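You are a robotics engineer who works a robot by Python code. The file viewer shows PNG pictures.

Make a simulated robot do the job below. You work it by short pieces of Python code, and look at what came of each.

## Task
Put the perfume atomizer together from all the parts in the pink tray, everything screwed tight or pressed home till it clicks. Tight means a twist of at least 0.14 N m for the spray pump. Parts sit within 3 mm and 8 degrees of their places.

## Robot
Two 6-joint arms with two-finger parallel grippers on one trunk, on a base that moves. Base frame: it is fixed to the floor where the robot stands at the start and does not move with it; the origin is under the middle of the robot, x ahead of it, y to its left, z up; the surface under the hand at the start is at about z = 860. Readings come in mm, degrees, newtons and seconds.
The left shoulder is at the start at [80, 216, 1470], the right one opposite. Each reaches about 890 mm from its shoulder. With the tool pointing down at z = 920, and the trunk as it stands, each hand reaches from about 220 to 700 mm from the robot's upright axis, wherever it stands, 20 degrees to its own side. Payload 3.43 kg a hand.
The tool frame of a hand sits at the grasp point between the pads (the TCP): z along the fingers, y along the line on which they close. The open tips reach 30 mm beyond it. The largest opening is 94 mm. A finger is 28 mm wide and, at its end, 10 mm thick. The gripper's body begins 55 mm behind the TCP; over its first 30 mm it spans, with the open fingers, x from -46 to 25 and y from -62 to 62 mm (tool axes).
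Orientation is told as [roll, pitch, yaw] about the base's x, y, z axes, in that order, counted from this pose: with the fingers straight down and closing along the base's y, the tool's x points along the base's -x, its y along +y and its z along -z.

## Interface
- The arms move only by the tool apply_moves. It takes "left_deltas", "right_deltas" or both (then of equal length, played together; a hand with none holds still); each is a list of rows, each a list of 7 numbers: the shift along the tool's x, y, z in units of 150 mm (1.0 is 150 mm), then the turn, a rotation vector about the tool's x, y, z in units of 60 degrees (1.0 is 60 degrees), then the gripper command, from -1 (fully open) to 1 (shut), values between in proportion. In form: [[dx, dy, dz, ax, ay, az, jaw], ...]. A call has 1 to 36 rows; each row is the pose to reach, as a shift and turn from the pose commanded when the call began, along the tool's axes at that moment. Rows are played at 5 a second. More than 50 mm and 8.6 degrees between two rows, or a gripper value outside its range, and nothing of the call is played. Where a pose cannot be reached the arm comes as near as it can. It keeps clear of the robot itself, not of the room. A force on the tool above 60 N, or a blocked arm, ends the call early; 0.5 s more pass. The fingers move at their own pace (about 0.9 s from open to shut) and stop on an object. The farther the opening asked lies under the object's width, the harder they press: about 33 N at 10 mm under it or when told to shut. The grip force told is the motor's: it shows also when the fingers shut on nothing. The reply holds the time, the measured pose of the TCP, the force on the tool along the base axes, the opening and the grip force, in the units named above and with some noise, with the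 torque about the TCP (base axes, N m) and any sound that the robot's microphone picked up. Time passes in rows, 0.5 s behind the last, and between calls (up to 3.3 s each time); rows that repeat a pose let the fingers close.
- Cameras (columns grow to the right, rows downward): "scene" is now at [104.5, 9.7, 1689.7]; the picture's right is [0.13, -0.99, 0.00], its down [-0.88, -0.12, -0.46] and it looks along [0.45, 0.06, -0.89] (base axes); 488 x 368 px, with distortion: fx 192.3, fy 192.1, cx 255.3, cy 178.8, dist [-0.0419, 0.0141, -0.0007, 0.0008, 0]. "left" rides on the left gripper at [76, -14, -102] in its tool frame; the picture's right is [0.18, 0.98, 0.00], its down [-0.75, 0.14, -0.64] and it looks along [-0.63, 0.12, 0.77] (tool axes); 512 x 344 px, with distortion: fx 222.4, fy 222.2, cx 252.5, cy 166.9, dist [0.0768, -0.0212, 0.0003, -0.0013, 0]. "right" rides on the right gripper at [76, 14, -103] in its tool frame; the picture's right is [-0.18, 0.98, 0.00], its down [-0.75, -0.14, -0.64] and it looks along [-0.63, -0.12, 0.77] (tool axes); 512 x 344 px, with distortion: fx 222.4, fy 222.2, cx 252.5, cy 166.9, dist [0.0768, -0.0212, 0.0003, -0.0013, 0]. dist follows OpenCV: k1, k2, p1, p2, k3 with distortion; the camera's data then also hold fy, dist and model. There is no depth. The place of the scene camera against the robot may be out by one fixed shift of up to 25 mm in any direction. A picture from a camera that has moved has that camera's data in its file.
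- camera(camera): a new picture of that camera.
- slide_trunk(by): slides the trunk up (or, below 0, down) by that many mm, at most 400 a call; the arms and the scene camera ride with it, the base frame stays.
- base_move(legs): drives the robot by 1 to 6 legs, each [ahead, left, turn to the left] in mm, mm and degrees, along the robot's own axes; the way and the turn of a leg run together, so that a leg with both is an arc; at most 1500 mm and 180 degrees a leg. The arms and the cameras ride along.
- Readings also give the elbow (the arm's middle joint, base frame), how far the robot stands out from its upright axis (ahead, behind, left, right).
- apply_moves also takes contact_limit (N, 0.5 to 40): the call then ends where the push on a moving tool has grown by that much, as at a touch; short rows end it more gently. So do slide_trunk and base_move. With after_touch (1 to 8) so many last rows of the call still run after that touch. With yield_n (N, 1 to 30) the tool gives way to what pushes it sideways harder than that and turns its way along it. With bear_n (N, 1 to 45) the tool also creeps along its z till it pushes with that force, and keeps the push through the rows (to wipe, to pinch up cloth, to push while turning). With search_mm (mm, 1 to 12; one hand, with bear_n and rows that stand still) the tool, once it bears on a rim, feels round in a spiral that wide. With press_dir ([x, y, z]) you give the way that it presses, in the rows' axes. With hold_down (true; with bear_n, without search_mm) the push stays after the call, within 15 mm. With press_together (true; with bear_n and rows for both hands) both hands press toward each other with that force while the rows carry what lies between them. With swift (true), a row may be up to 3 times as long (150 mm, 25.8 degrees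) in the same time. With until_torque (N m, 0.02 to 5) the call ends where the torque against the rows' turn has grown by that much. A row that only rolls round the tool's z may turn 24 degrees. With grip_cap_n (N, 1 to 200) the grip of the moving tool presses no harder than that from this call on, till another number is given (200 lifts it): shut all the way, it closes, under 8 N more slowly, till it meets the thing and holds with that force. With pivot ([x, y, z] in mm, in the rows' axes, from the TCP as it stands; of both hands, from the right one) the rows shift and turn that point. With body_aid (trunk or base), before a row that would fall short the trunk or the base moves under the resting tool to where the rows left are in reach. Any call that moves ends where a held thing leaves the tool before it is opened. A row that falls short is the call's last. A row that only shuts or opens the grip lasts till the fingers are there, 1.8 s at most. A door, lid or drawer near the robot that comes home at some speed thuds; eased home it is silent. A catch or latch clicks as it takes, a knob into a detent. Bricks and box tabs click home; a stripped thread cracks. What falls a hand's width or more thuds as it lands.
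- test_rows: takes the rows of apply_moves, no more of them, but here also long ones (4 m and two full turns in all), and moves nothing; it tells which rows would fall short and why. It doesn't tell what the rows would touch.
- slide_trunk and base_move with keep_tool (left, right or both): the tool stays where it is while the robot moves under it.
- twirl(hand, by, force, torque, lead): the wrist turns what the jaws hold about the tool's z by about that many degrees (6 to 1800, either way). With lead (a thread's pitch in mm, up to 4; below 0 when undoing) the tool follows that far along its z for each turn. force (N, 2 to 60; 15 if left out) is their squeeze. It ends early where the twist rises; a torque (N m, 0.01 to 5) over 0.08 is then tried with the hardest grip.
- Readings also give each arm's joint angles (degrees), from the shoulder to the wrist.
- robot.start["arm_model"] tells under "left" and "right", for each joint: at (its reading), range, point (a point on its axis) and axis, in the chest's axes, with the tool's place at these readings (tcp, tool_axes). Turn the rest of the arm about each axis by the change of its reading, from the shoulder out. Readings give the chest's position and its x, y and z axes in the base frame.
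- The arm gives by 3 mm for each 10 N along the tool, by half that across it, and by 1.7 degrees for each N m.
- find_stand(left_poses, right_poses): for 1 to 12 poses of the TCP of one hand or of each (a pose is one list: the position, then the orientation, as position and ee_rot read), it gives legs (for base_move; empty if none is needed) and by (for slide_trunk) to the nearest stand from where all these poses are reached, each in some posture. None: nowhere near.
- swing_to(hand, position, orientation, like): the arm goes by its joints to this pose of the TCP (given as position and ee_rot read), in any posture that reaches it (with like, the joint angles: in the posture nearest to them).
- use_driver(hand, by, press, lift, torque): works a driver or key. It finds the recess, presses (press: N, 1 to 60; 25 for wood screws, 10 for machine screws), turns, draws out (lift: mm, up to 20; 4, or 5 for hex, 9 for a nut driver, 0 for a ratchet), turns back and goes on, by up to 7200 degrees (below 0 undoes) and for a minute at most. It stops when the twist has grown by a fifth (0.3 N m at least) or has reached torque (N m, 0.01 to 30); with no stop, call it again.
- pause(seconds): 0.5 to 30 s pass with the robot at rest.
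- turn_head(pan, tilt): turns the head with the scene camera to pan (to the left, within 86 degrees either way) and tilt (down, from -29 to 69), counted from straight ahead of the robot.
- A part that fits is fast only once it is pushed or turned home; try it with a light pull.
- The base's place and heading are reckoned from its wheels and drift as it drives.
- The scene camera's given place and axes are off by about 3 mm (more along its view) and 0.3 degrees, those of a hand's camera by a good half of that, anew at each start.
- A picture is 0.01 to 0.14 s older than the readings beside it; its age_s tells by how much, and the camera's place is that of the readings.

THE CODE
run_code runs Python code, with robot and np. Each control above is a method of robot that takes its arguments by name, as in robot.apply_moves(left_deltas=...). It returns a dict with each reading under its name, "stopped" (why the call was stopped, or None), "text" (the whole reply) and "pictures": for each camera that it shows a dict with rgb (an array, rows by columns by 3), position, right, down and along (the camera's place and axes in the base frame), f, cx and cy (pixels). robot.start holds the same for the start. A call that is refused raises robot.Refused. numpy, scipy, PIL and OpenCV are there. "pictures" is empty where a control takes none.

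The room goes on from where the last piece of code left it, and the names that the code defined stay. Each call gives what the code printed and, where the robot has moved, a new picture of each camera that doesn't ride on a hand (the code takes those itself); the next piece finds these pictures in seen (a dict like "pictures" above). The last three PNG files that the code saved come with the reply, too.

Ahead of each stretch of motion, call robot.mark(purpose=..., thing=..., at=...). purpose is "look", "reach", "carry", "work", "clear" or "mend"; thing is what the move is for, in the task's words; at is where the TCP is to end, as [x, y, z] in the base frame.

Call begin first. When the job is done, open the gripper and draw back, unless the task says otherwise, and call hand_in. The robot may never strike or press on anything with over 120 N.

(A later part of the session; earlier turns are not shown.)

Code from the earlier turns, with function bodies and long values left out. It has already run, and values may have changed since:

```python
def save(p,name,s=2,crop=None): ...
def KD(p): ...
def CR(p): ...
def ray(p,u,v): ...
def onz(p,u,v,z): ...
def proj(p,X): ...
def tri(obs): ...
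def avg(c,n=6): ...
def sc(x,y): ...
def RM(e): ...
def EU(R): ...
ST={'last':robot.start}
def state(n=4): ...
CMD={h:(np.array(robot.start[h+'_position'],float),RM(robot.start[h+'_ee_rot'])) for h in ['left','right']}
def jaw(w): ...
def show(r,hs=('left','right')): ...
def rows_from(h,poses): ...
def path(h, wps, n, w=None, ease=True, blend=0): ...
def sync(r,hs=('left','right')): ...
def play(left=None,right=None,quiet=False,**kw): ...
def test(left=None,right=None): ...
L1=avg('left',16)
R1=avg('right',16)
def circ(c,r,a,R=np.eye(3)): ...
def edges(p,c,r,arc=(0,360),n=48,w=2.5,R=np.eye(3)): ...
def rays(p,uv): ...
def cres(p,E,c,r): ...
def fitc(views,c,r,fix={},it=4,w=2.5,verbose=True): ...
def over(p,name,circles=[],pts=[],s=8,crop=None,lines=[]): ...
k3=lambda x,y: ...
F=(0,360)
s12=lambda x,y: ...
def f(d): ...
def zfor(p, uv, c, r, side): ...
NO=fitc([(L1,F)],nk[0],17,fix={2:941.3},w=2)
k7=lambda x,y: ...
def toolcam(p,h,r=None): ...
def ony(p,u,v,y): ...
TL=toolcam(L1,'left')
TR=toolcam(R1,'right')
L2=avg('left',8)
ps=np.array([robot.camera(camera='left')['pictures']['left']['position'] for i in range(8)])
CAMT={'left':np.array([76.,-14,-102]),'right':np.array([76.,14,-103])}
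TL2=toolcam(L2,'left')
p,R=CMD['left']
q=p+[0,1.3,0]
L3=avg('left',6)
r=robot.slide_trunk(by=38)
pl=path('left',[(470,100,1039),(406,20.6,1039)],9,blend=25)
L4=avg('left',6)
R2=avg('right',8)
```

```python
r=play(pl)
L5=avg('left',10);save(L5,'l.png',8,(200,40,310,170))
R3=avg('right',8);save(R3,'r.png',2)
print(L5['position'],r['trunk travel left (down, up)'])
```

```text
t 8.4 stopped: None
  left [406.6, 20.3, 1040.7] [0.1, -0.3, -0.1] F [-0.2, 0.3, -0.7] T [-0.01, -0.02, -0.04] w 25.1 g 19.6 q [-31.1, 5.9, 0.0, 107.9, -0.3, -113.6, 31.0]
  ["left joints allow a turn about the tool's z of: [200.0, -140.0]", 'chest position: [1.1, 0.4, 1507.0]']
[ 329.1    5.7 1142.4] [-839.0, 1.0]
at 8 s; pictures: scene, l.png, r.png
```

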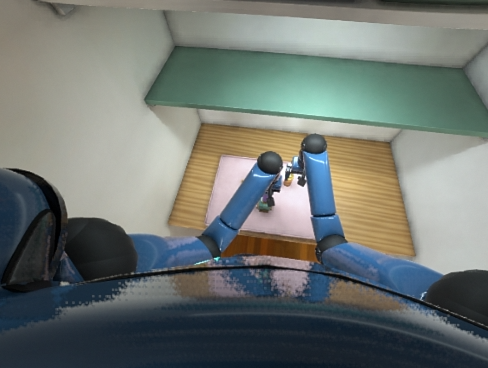

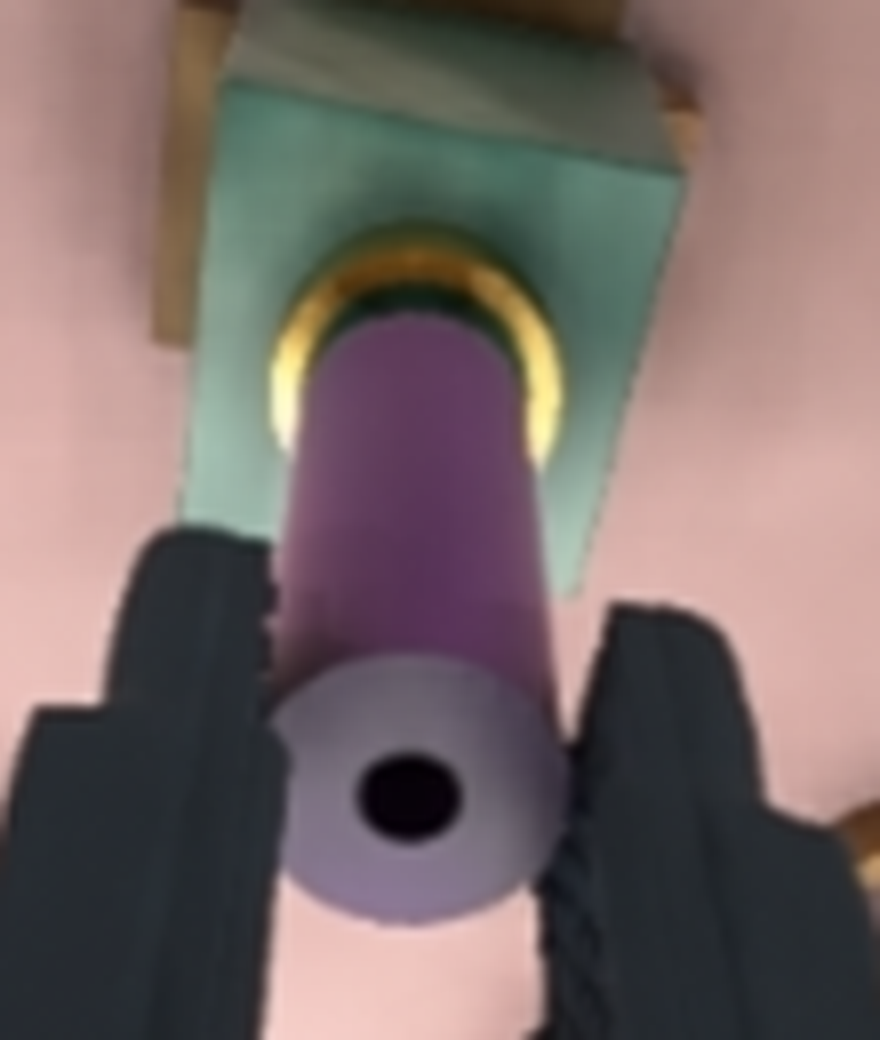

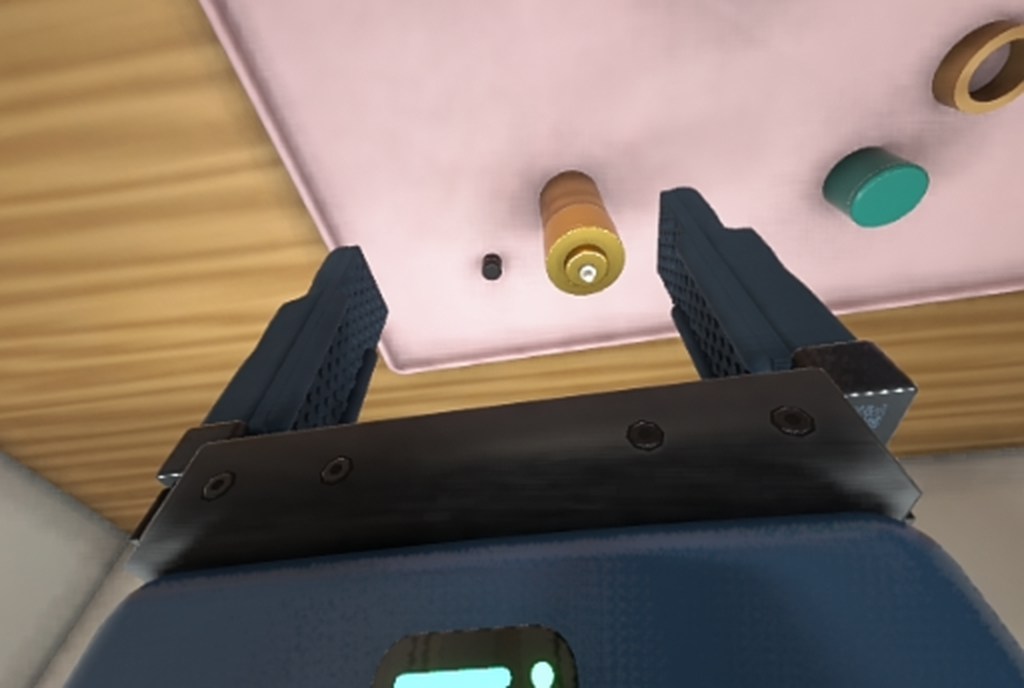

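```python
N5=fitc([(L5,(85,275))],NO[:3],NO[3],fix={2:941.3},w=2.5)
N5b=fitc([(L1,F),(L5,(85,275))],NO[:3],NO[3],w=2.5)
dz=L5['position'][2]-L2['position'][2]
VB=fitc([(L5,(110,250))],[405.5,19.5,872+dz],12.6,fix={2:872+dz,3:12.6},w=2)
VTop=fitc([(L5,(110,250))],[405.5,19.5,944.5+dz],12.7,fix={2:944.5+dz,3:12.7},w=2)
VH=fitc([(L5,F)],[405.5,19.5,944.5+dz],4.3,fix={2:944.5+dz},w=2)
N5c=fitc([(L5,(85,275))],N5b[:3],NO[3],fix={2:N5b[2]},w=2.5)
over(L5,'l.png',[N5c,VB,VTop,VH],s=10)
```

```text
[405.67  19.58 941.3   16.23] rms 0.2 [46]
[406.27  19.59 940.47  16.45] rms 0.14 [44, 46]
[406.06  19.52 949.1   12.6 ] rms 0.22 [37]
[ 406.59   19.34 1021.6    12.7 ] rms 0.18 [44]
[ 406.9    19.37 1021.6     4.21] rms 0.06 [48]
[406.01  19.64 940.47  16.31] rms 0.2 [46]
at 8 s; pictures: l.png
```

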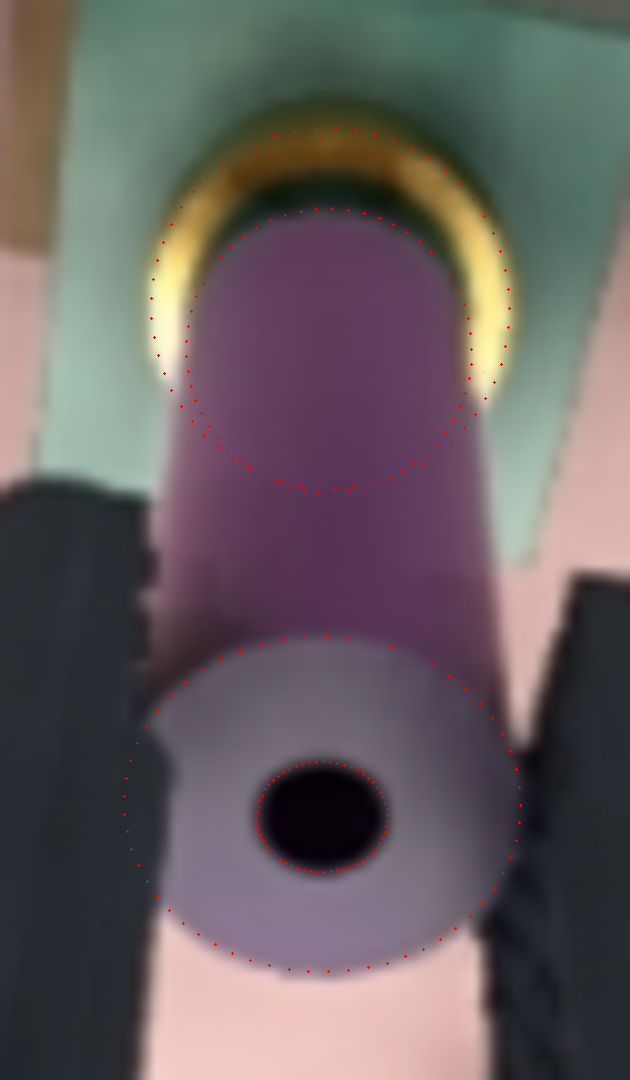

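```python
p,R=CMD['left']
robot.mark(purpose='carry',thing='purple vial into the bottle',at=[406,20.6,971.5])
r=play(path('left',[(p[0],p[1],971.5)],14,ease=False),contact_limit=5)
L6=avg('left',6);save(L6,'l.png',8,(200,60,310,190))
```

```text
t 11.6 stopped: None
  left [406.8, 20.0, 972.2] [0.0, -0.2, 0.0] F [-0.6, 0.9, 0.3] T [0.13, 0.04, 0.0] w 25.1 g 20.4 q [-31.1, 3.9, 0.0, 97.9, -0.1, -101.7, 31.1]
  ["left joints allow a turn about the tool's z of: [200.0, -140.0]", 'chest position: [-0.1, 0.8, 1507.8]']
at 12 s; pictures: scene, l.png
```

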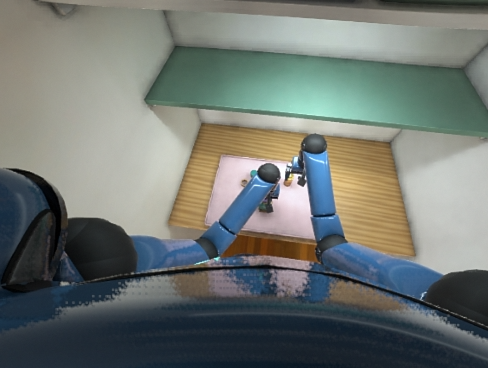

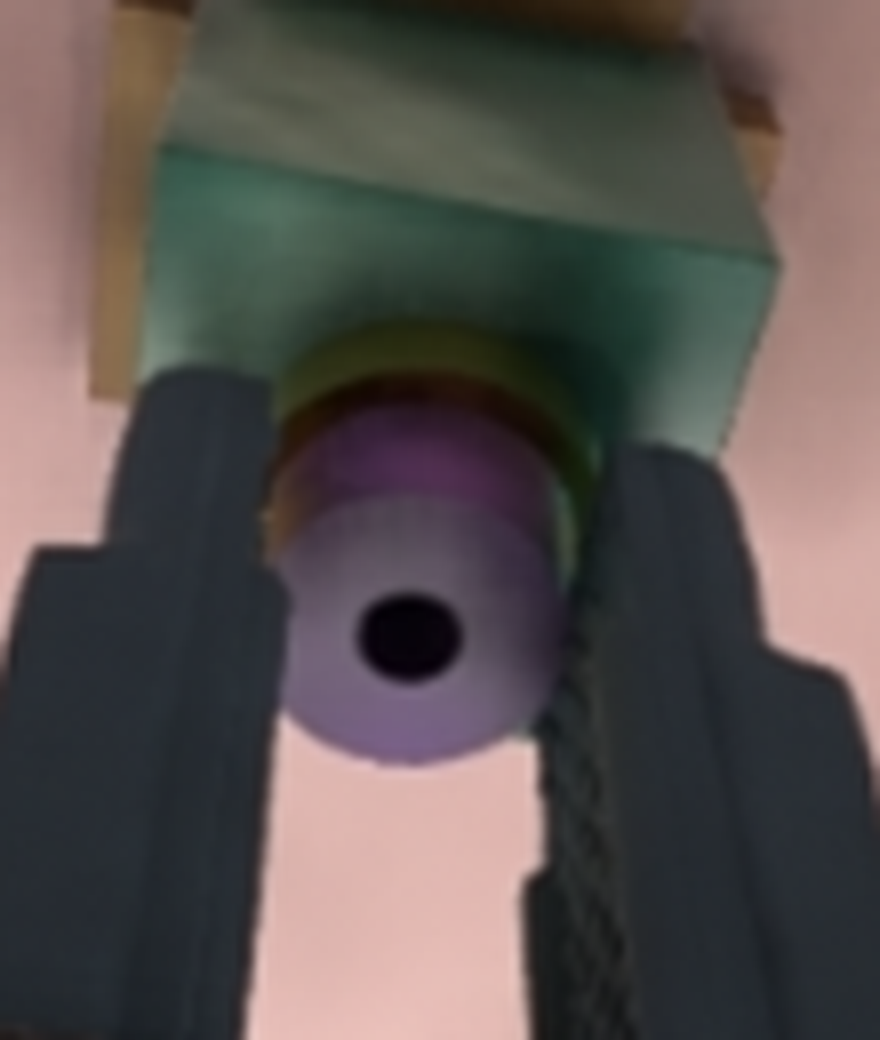

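```python
p,R=CMD['left']
robot.mark(purpose='clear',thing='purple vial',at=list(p))
r=play([(p,R,jaw(46))])
L7=avg('left',8);save(L7,'l.png',8,(200,60,310,190))
N6=fitc([(L7,(85,275))],N5c[:3],NO[3],fix={2:940.5},w=2.5)
for z in [944,948,952]:
    print(z,onz(L7,200+410/8-.5,60+637/8-.5,z))
```

```text
t 12.3 stopped: None
  left [407.2, 19.7, 972.0] [0.0, -0.2, 0.0] F [-0.3, -0.4, 0.0] T [-0.03, -0.01, -0.01] w 46.0 g 0.0 q [-31.1, 3.9, 0.0, 97.9, -0.1, -101.6, 31.1]
  ["left joints allow a turn about the tool's z of: [200.0, -140.0]", 'chest position: [0.0, 0.3, 1507.8]']
[407.31  18.84 940.5   16.4 ] rms 0.13 [47]
944 [413.94014705  18.93793016 944.        ]
948 [411.37055728  18.49744076 948.        ]
952 [408.80096751  18.05695135 952.        ]
at 12 s; pictures: scene, l.png
```

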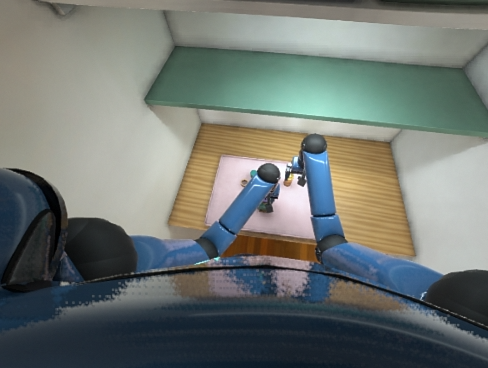

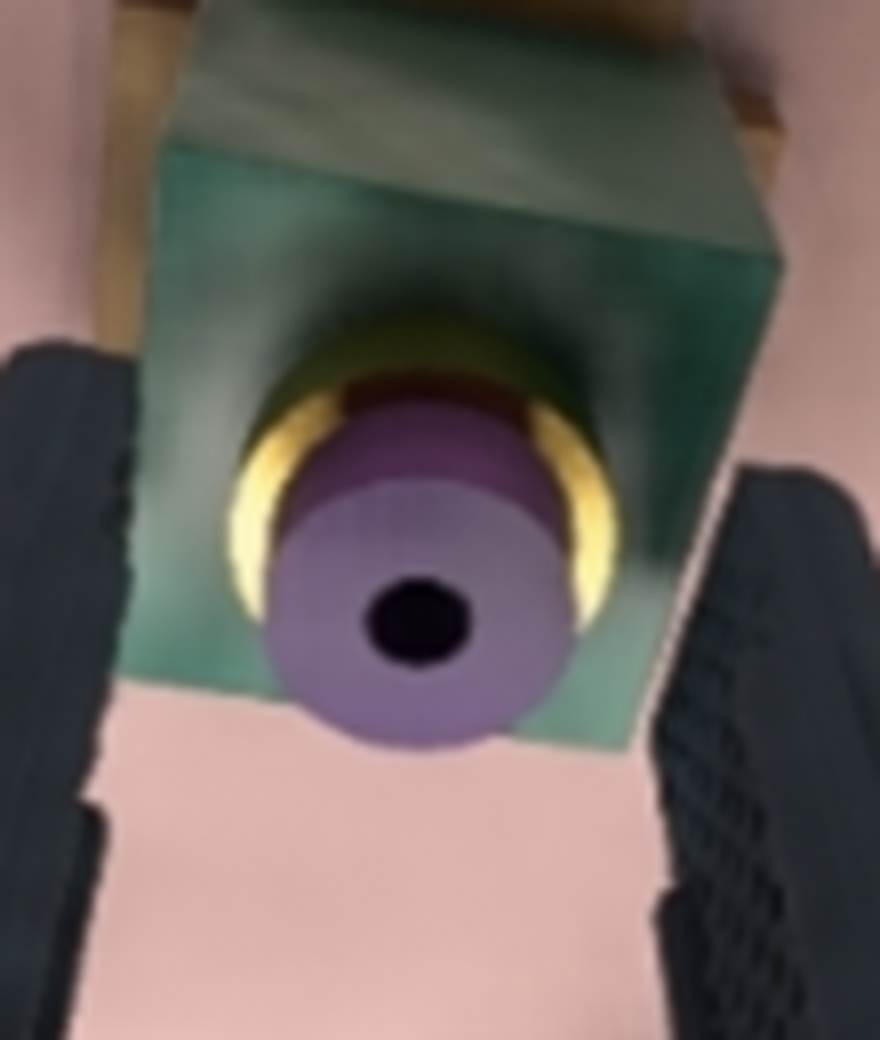

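```python
VH7=fitc([(L7,F)],[407.3,18.84,952],4.2,fix={0:407.31},w=2)
VT7=fitc([(L7,F)],[407.3,18.84,952],12.7,fix={0:407.31},w=2)
c8=lambda x,y,x0=200,y0=60:(x0+(x+.5)/8-.5,y0+(y+.5)/8-.5)
print('neck base',zfor(L7,c8(428,312),N6,16.3,-1))
print('corner',tri([(L1,*k7(754,566)),(L7,*c8(627,752))]))
for z in [928,930,932]: print(z,[onz(L7,*c8(*uv),z).round(1) for uv in [(163,147),(786,260),(627,752)]])
PT=fitc([(R1,F),(R2,F)],[533,-79,948],19,w=2)
PT2=fitc([(R1,F),(R2,F),(L1,(0,200))],[533,-79,948],19,w=2)
for p,uvs in [(R1,[(230+660/10-.5,90+290/10-.5),(230+690/10-.5,90+425/10-.5),(230+690/10-.5,90+452/10-.5)]),(L1,[(420/12-.5,105+505/12-.5),(200/12-.5,105+690/12-.5),(190/12-.5,105+735/12-.5)])]:
    print([round(zfor(p,uv,PT2,19.2,-1),1) for uv in uvs])
over(R1,'a.png',[PT2],s=14);over(L1,'b.png',[PT2],s=14);over(R2,'c.png',[PT2],s=14,crop=(260,80,325,155))
```

```text
[407.31  18.52 952.08   4.2 ] rms 0.08 [48]
[407.31  18.61 952.07  12.89] rms 0.17 [43]
neck base 929.6375375816976
corner (array([432.60176987,  44.74527149, 929.39584932]), [array([-0.1,  0.3]), array([ 0.2, -0.3])])
928 [array([382.6,  -6.8, 928. ]), array([382.2,  44.9, 928. ]), array([433.9,  45.1, 928. ])]
930 [array([381.9,  -6.6, 930. ]), array([381.4,  44.3, 930. ]), array([432.5,  44.5, 930. ])]
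932 [array([381.2,  -6.5, 932. ]), array([380.7,  43.8, 932. ]), array([431.,  44., 932.])]
[539.1  -77.91 940.43  20.29] rms 0.32 [41, 45]
[533.5  -78.5  949.41  19.35] rms 0.41 [24, 43, 28]
[np.float64(920.8), np.float64(943.9), np.float64(948.0)]
[np.float64(923.0), np.float64(945.2), np.float64(948.4)]
at 12 s; pictures: a.png, b.png, c.png
```

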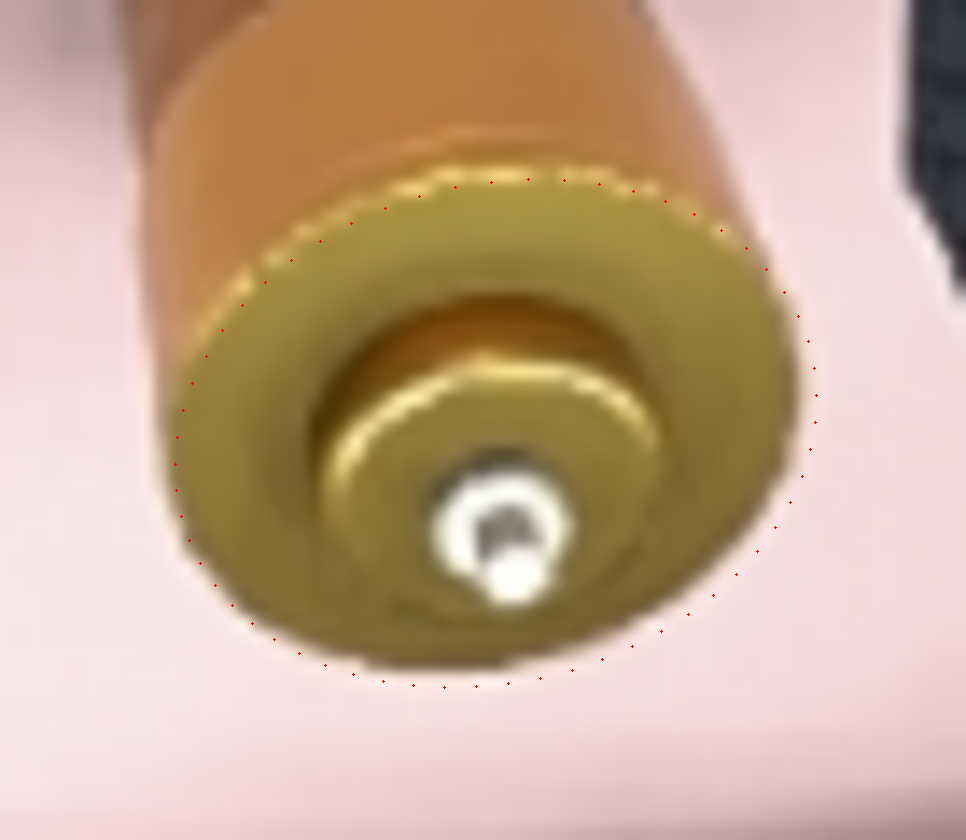

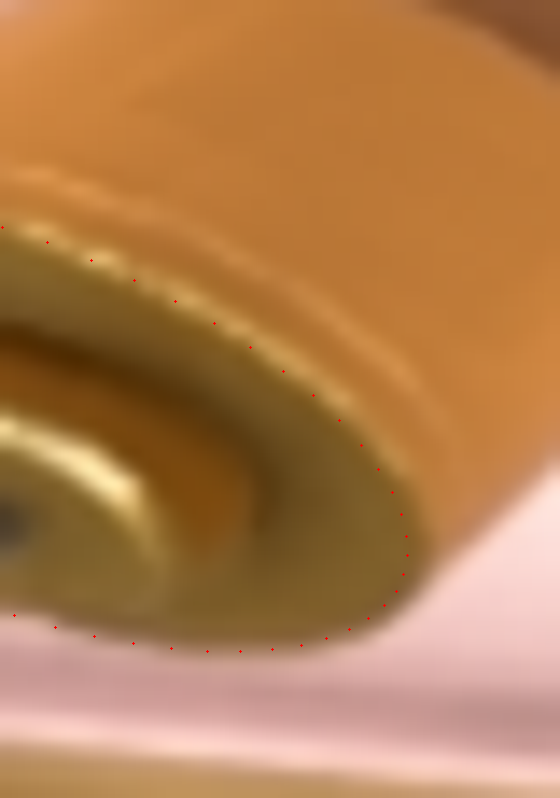

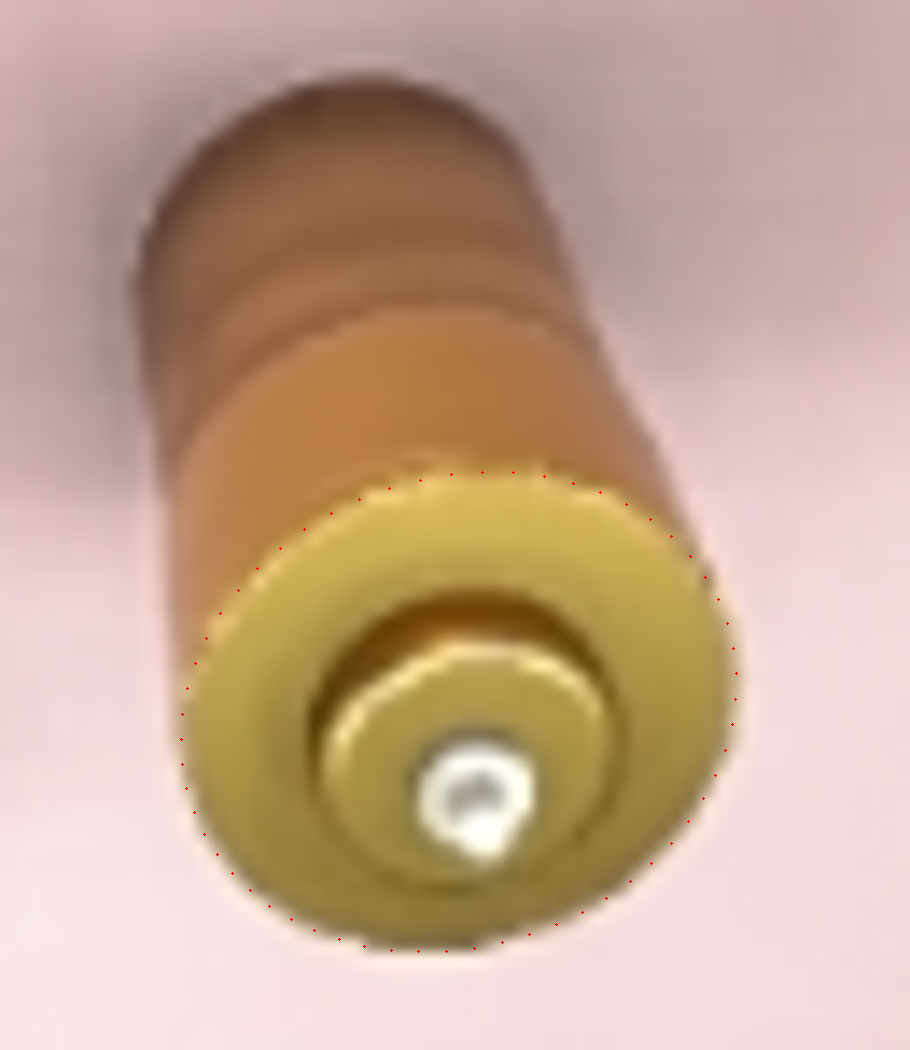

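```python
p,R=CMD['left']
pl=path('left',[(p[0],p[1],1003),((415,185,1005),(0,0,-25))],11,blend=14)
pr=path('right',[(528,-83,995),(533.5,-79.3,957)],11,w=58,blend=15)
test(pl,pr)
robot.mark(purpose='reach',thing='spray pump',at=[533.5,-79.3,957])
r=play(pl,pr)
R4=avg('right',8);L8=avg('left',8)
save(R4,'r.png',7,(190,70,330,200));save(L8,'l.png',2)
```

```text
every row is in reach
t 14.9 stopped: None
  left [415.4, 183.9, 1005.6] [-0.3, 0.1, -24.7] F [-1.0, 0.0, -0.3] T [0.03, 0.04, -0.01] w 46.0 g 0.1 q [-5.1, -2.2, 0.0, 110.8, 0.3, -108.7, -19.5]
  right [533.2, -79.2, 956.1] [0.0, -0.1, -0.1] F [0.0, -0.3, 0.3] T [0.05, -0.03, 0.02] w 58.3 g 0.1 q [-16.7, 19.1, 0.0, 74.8, 0.0, -93.8, 16.8]
  ["left joints allow a turn about the tool's z of: [150.0, -190.0]", "right joints allow a turn about the tool's z of: [150.0, -180.0]", 'chest position: [0.1, 0.6, 1507.8]']
at 15 s; pictures: scene, r.png, l.png
```

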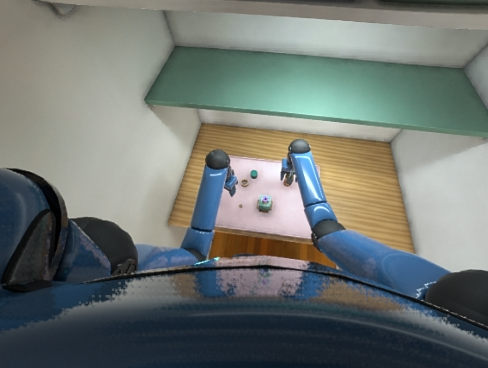

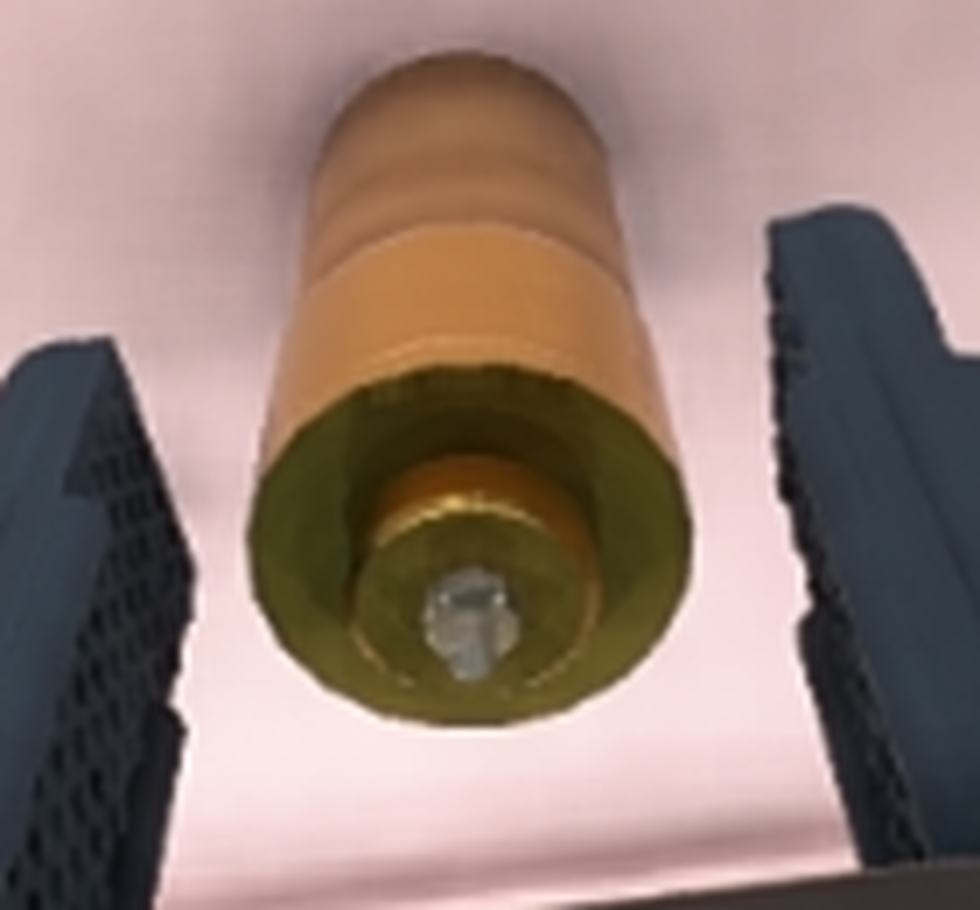

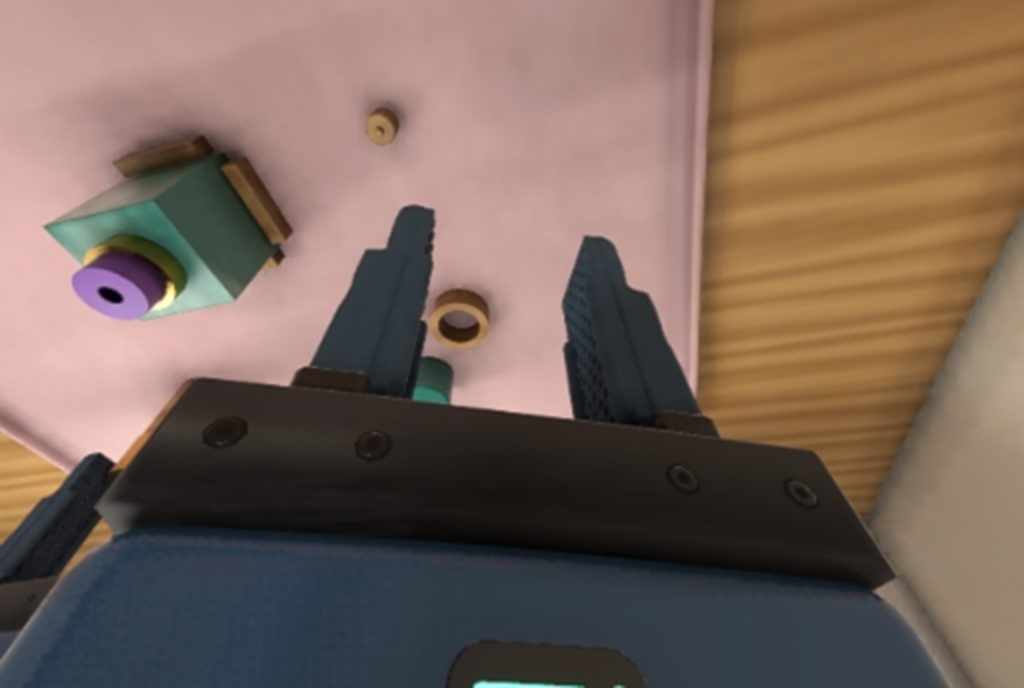

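```python
def camnom(p,h):
    q=dict(p); q['position']=CAMT[h].copy()
    s=1 if h=='left' else -1
    T=TAX[h]
    q['right'],q['down'],q['along']=T; return q
def meanax(Ts):
    M=np.mean([[t['right'],t['down'],t['along']] for t in Ts],0);u,s,vt=np.linalg.svd(M);return u@vt
TAX={'left':meanax([TL,TL2,toolcam(L8,'left')]),'right':meanax([TR,toolcam(R4,'right')])}
print(TAX)
T4=camnom(R4,'right');c7=lambda x,y:(190+(x+.5)/7-.5,70+(y+.5)/7-.5)
for z in [28,30]: print([onz(T4,*c7(*uv),z).round(1) for uv in [(110,339),(193,575),(768,224)]])
for z in [6,7.5,9]: fitc([(T4,F)],[0,0,z],19.2,fix={2:z},w=4)
PT4=fitc([(R4,F)],[533.5,-79,949],19.2,fix={2:949},w=4)
PT5=fitc([(R1,F),(R2,F),(R4,F)],PT4[:3],19.2,w=2)
print(R4['position'],R2['position'],R1['position'])
```

```text
{'left': array([[ 1.83834767e-01,  9.82957027e-01,  5.11373794e-04],
       [-7.53327596e-01,  1.41223122e-01, -6.42303326e-01],
       [-6.31428786e-01,  1.17692450e-01,  7.66450374e-01]]), 'right': array([[-1.83960590e-01,  9.82933608e-01,  1.53110688e-04],
       [-7.55180746e-01, -1.41235873e-01, -6.40120667e-01],
       [-6.29174492e-01, -1.17872602e-01,  7.68274370e-01]])}
[array([ 14.6, -28.4,  28. ]), array([-12.5, -28.6,  28. ]), array([14.6, 31.6, 28. ])]
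[array([ 13.7, -29.1,  30. ]), array([-13.9, -29.3,  30. ]), array([13.7, 31.9, 30. ])]
[-0.7   2.16  6.   19.02] rms 0.13 [48]
[-1.75  2.    7.5  19.28] rms 0.14 [48]
[-2.8   1.83  9.   19.55] rms 0.14 [48]
[533.   -77.92 949.    18.93] rms 0.14 [48]
[536.86 -78.38 943.63  19.87] rms 0.33 [42, 44, 48]
[ 456.5  -66.2 1057.3] [ 413.6  -95.8 1141.1] [ 413.3  -95.9 1103.2]
at 15 s; pictures: none, as the robot has not moved
```

```python
p,R=CMD['right']; q=p+[1.3,0.6,0]
r=play(None,[(q,R,jaw(46)),(q,R,1.),(q,R,1.)],grip_cap_n=25)
R5=avg('right',6)
if 34<r['right_width']<42:
    robot.mark(purpose='carry',thing='spray pump',at=[q[0],q[1],1011])
    r=play(None,path('right',[(q[0],q[1],1011)],6))
R6=avg('right',10);L9=avg('left',6)
save(R6,'r.png',7,(190,50,330,200));save(L9,'l.png',8,(0,170,100,300))
```

```text
t 16.4 stopped: None
  right [534.8, -78.4, 955.6] [0.0, -0.1, -0.1] F [0.0, -0.1, -0.7] T [0.01, 0.01, -0.02] w 39.2 g 22.5 q [-16.8, 19.5, 0.0, 74.1, 0.0, -93.6, 16.9]
  ["right joints allow a turn about the tool's z of: [150.0, -180.0]", 'chest position: [0.0, 0.3, 1507.8]']
t 18.0 stopped: None
  right [535.6, -78.8, 1010.0] [0.0, -0.1, -0.1] F [0.8, -0.6, -0.1] T [-0.02, 0.01, 0.01] w 39.2 g 21.9 q [-16.7, 19.8, 0.0, 83.3, 0.0, -103.2, 16.8]
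  ["right joints allow a turn about the tool's z of: [150.0, -180.0]", 'chest position: [0.0, 0.4, 1507.8]']
at 18 s; pictures: scene, r.png, l.png
```

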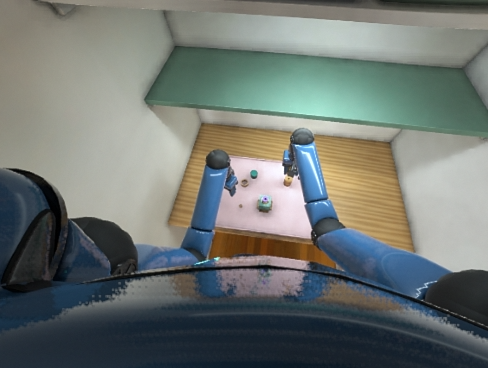

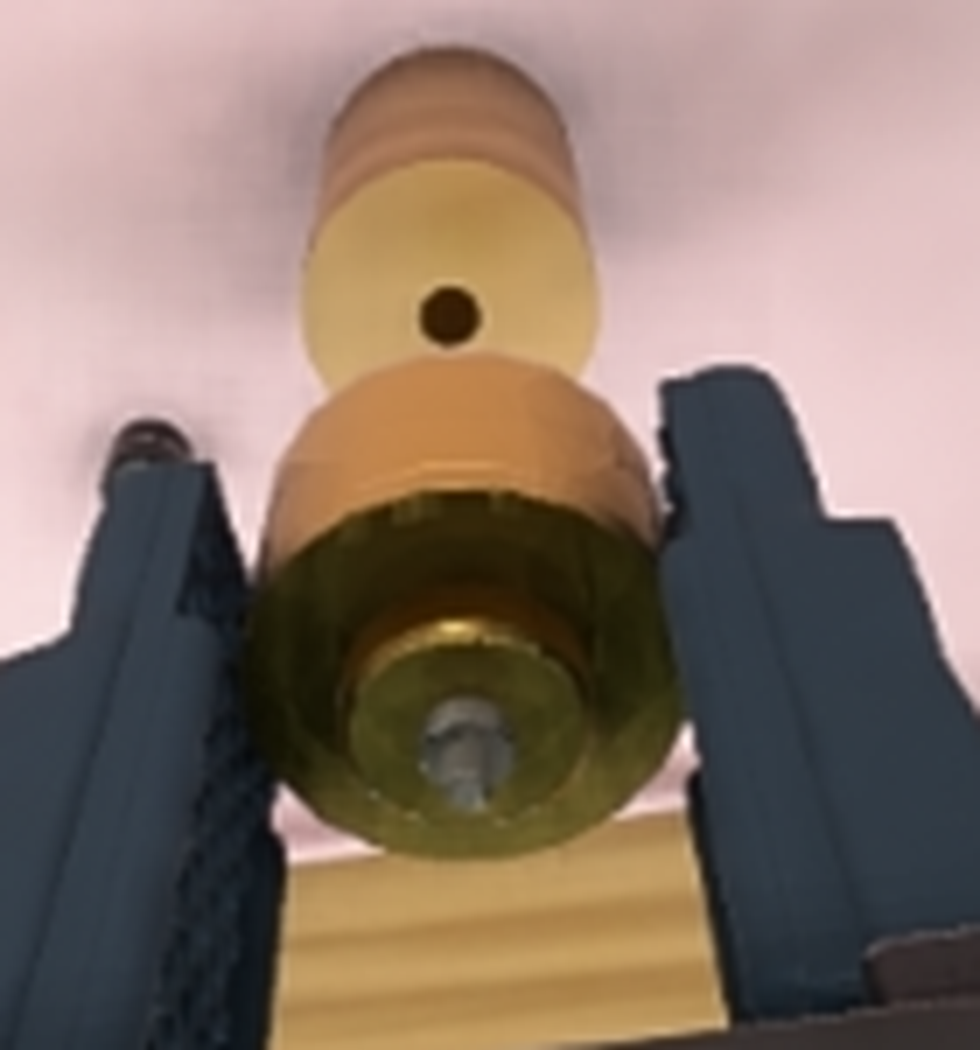

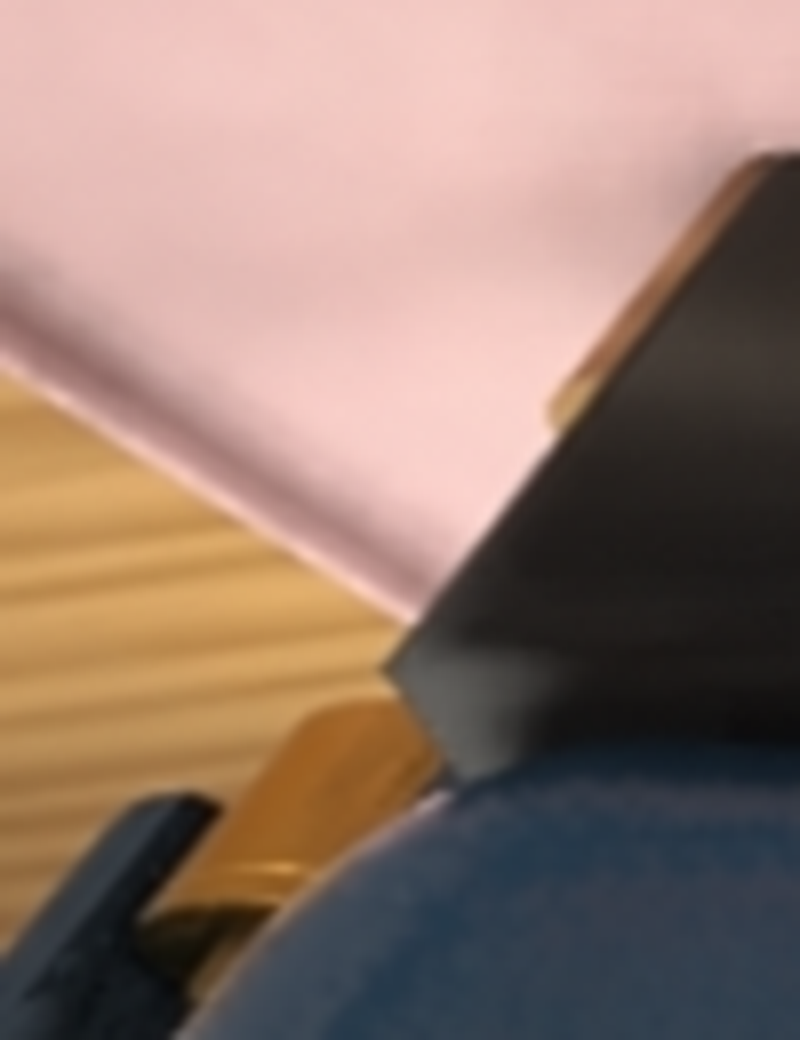

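```python
pr=path('right',[(480,-45,1034),(406.5,20,1034)],10,blend=25)
test(None,pr)
robot.mark(purpose='carry',thing='spray pump',at=[406.5,20,1034])
r=play(None,pr)
R7=avg('right',10);L10=avg('left',10)
save(R7,'r.png',7,(190,30,330,180));save(L10,'l.png',8,(0,100,120,230))
```

```text
every row is in reach
t 20.4 stopped: None
  right [405.8, 19.9, 1033.5] [0.0, -0.1, -0.1] F [-0.1, 0.2, -0.3] T [0.01, 0.03, 0.01] w 39.2 g 21.7 q [-36.0, 9.1, 0.0, 102.7, 0.0, -111.7, 36.1]
  ["right joints allow a turn about the tool's z of: [130.0, -200.0]", 'chest position: [-0.1, 0.5, 1507.8]']
at 20 s; pictures: scene, r.png, l.png
```

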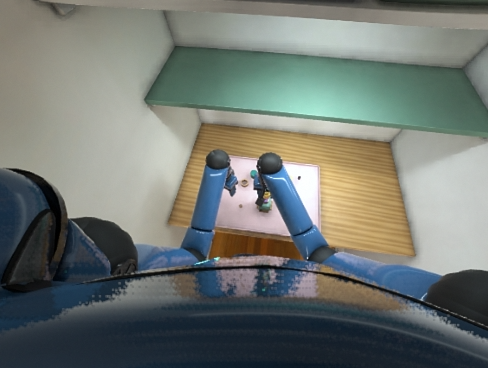

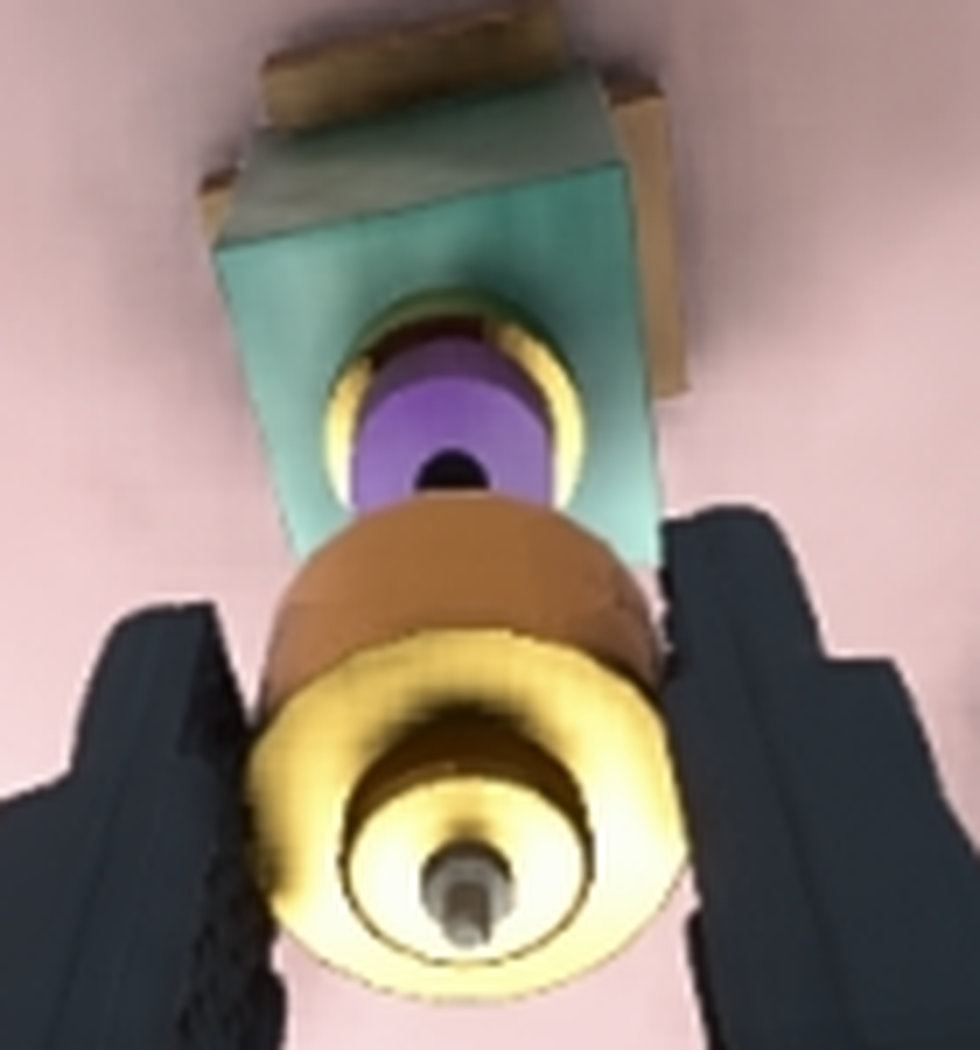

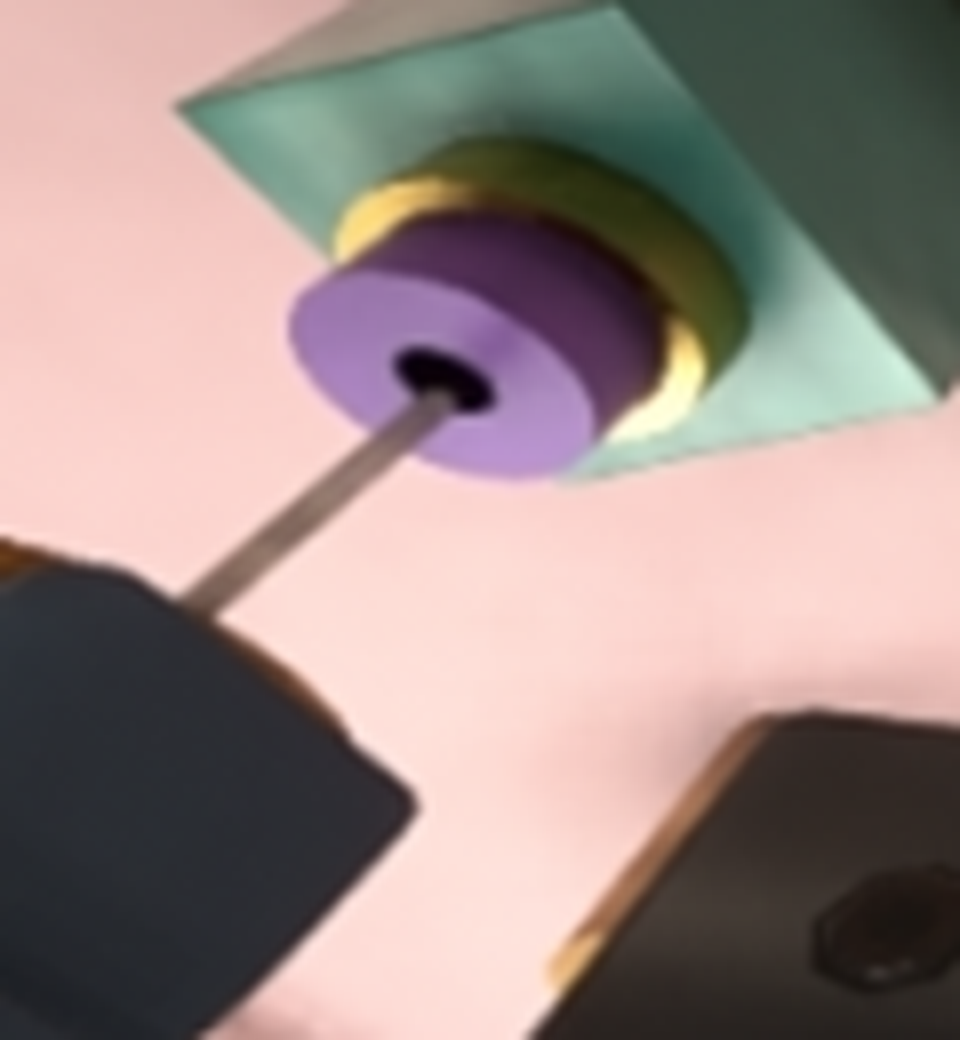

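```python
VL=fitc([(L10,F)],[406.5,19.5,952],12.8,fix={2:952},w=3)
NL=fitc([(L10,(20,200))],[406.5,19.5,940.5],16.3,fix={2:940.5,3:16.3},w=3)
def ony_(p,uv,y): return ony(p,*uv,y)
l8=lambda x,y:((x+.5)/8-.5,100+(y+.5)/8-.5)
print('tube',ony_(L10,l8(441,400),VL[1]).round(1),ony_(L10,l8(200,606),VL[1]).round(1))
VR=fitc([(R7,(90,270))],[406.5,19.5,952],12.8,fix={2:952,3:12.8},w=3)
NR=fitc([(R7,(80,280))],[406.5,19.5,940.5],16.3,fix={2:940.5,3:16.3},w=3)
zc=R7['position'][2]-103-8.5
CR7=fitc([(R7,F)],[406.5,20.5,zc],19.5,fix={3:19.6},w=3)
CB7=fitc([(R7,(110,250))],[406.5,20.5,CR7[2]-27],19.6,fix={0:CR7[0],3:19.6},w=3)
print(R7['position'],zc)
over(R7,'r.png',[VR,NR,CR7,CB7]);over(L10,'l.png',[VL,NL],lines=[([*VL[:2],952],[*VL[:2],1000])],crop=(0,100,120,200),s=10)
```

```text
[408.18  19.26 952.    13.05] rms 0.27 [46]
[408.1   19.94 940.5   16.3 ] rms 0.27 [45]
tube [409.3  19.3 954. ] [409.6  19.3 985.1]
[406.07  21.86 952.    12.8 ] rms 0.16 [40]
[407.07  18.92 940.5   16.3 ] rms 0.39 [28]
[ 408.04   22.34 1022.15   19.6 ] rms 0.16 [40]
[408.04  22.33 995.11  19.6 ] rms 0.17 [47]
[ 329.4   35.  1135.5] 1024.0
at 20 s; pictures: r.png, l.png
```

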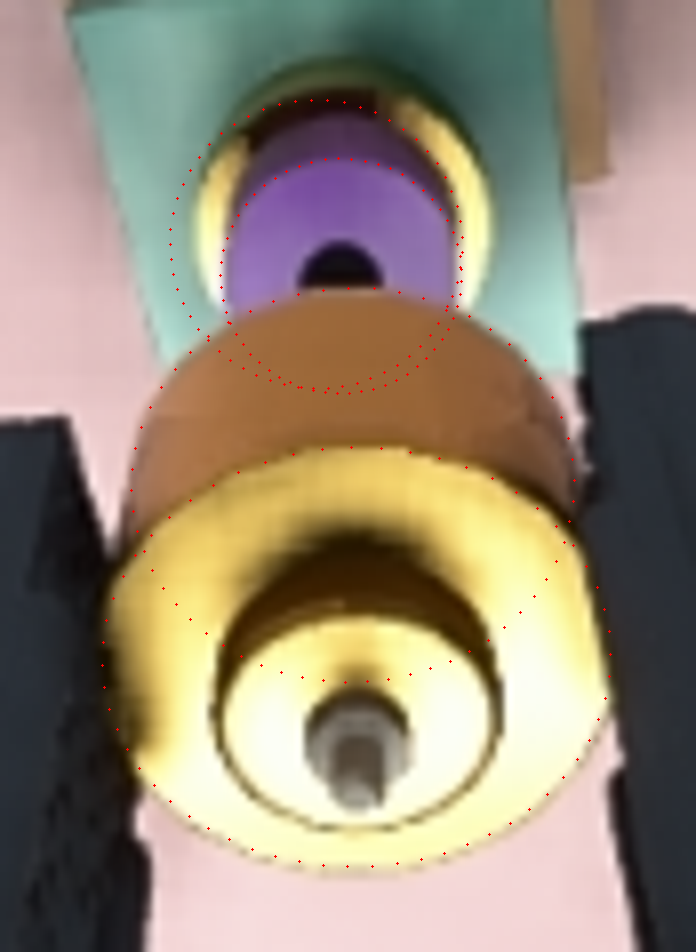

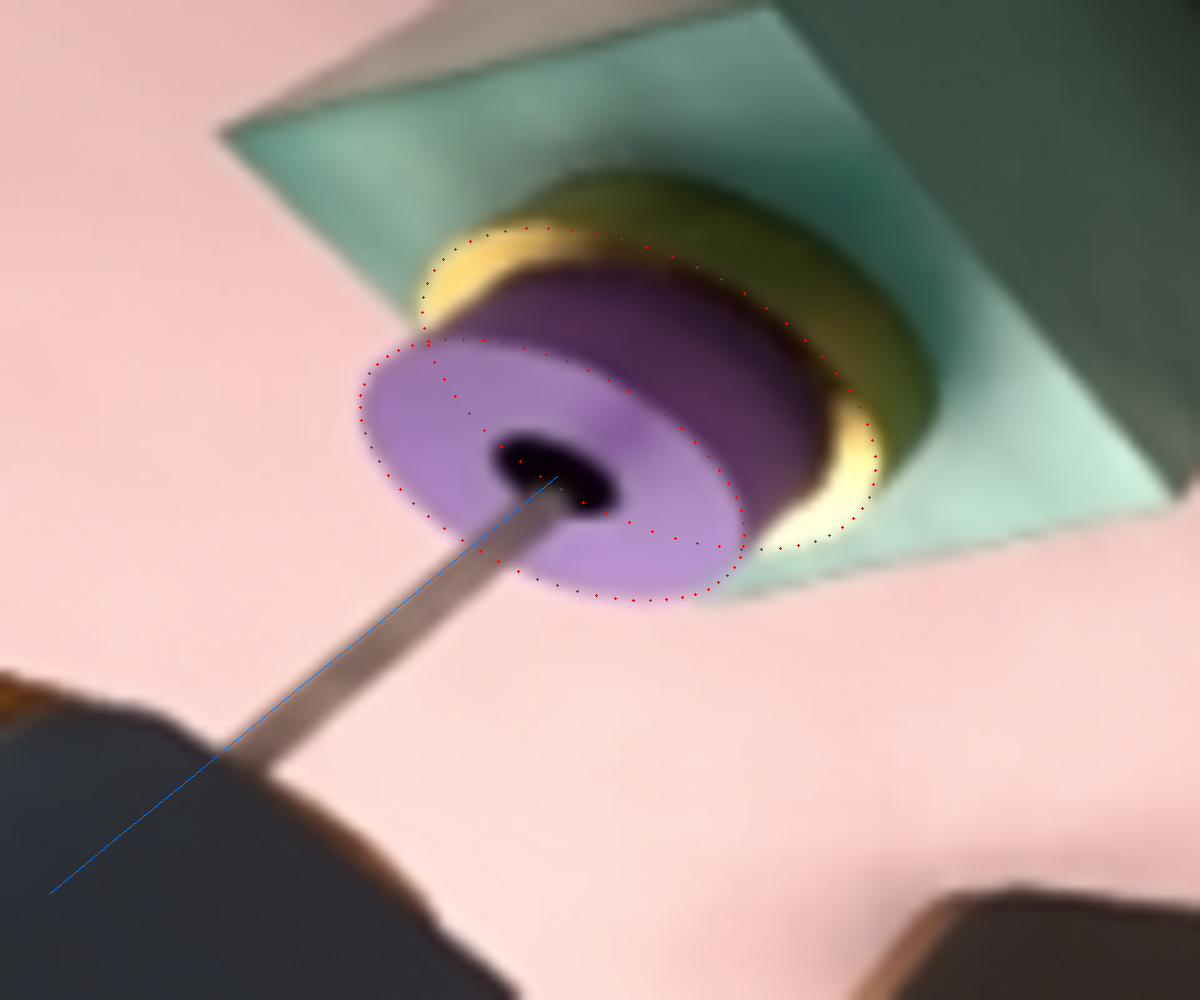

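```python
p,R=CMD['right']; q=p+[-1.4,-0.3,0]
robot.mark(purpose='carry',thing='spray pump onto the neck',at=[q[0],q[1],975])
rows=[(q+[0,0,-1],R,1.)]+[(q+[0,0,-d],R,1.) for d in [6,11,16,21,26,31,36,41,46,50,53,55,57,59,61,63,65]]
r=play(None,rows,contact_limit=4)
R8=avg('right',8);L11=avg('left',8)
save(R8,'r.png',7,(190,30,330,180));save(L11,'l.png',8,(0,100,120,230))
```

```text
t 24.6 stopped: stopped in row 18 (right hand): the force on the tool changed by as much as was asked; the commanded pose now lies on the row's line, as far along as the tool got
  right [404.0, 19.6, 970.6] [0.0, -0.1, -0.1] F [-1.7, -0.9, 0.7] T [-0.01, 0.0, 0.03] w 39.2 g 22.1 q [-36.0, 7.2, 0.0, 93.5, 0.0, -100.8, 36.1]
  ["right joints allow a turn about the tool's z of: [130.0, -200.0]", 'chest position: [-0.3, 0.4, 1507.8]', "stopped in row 18 (right hand): the force on the tool changed by as much as was asked; the commanded pose now lies on the row's line, as far along as the tool got"]
at 25 s; pictures: scene, r.png, l.png
```

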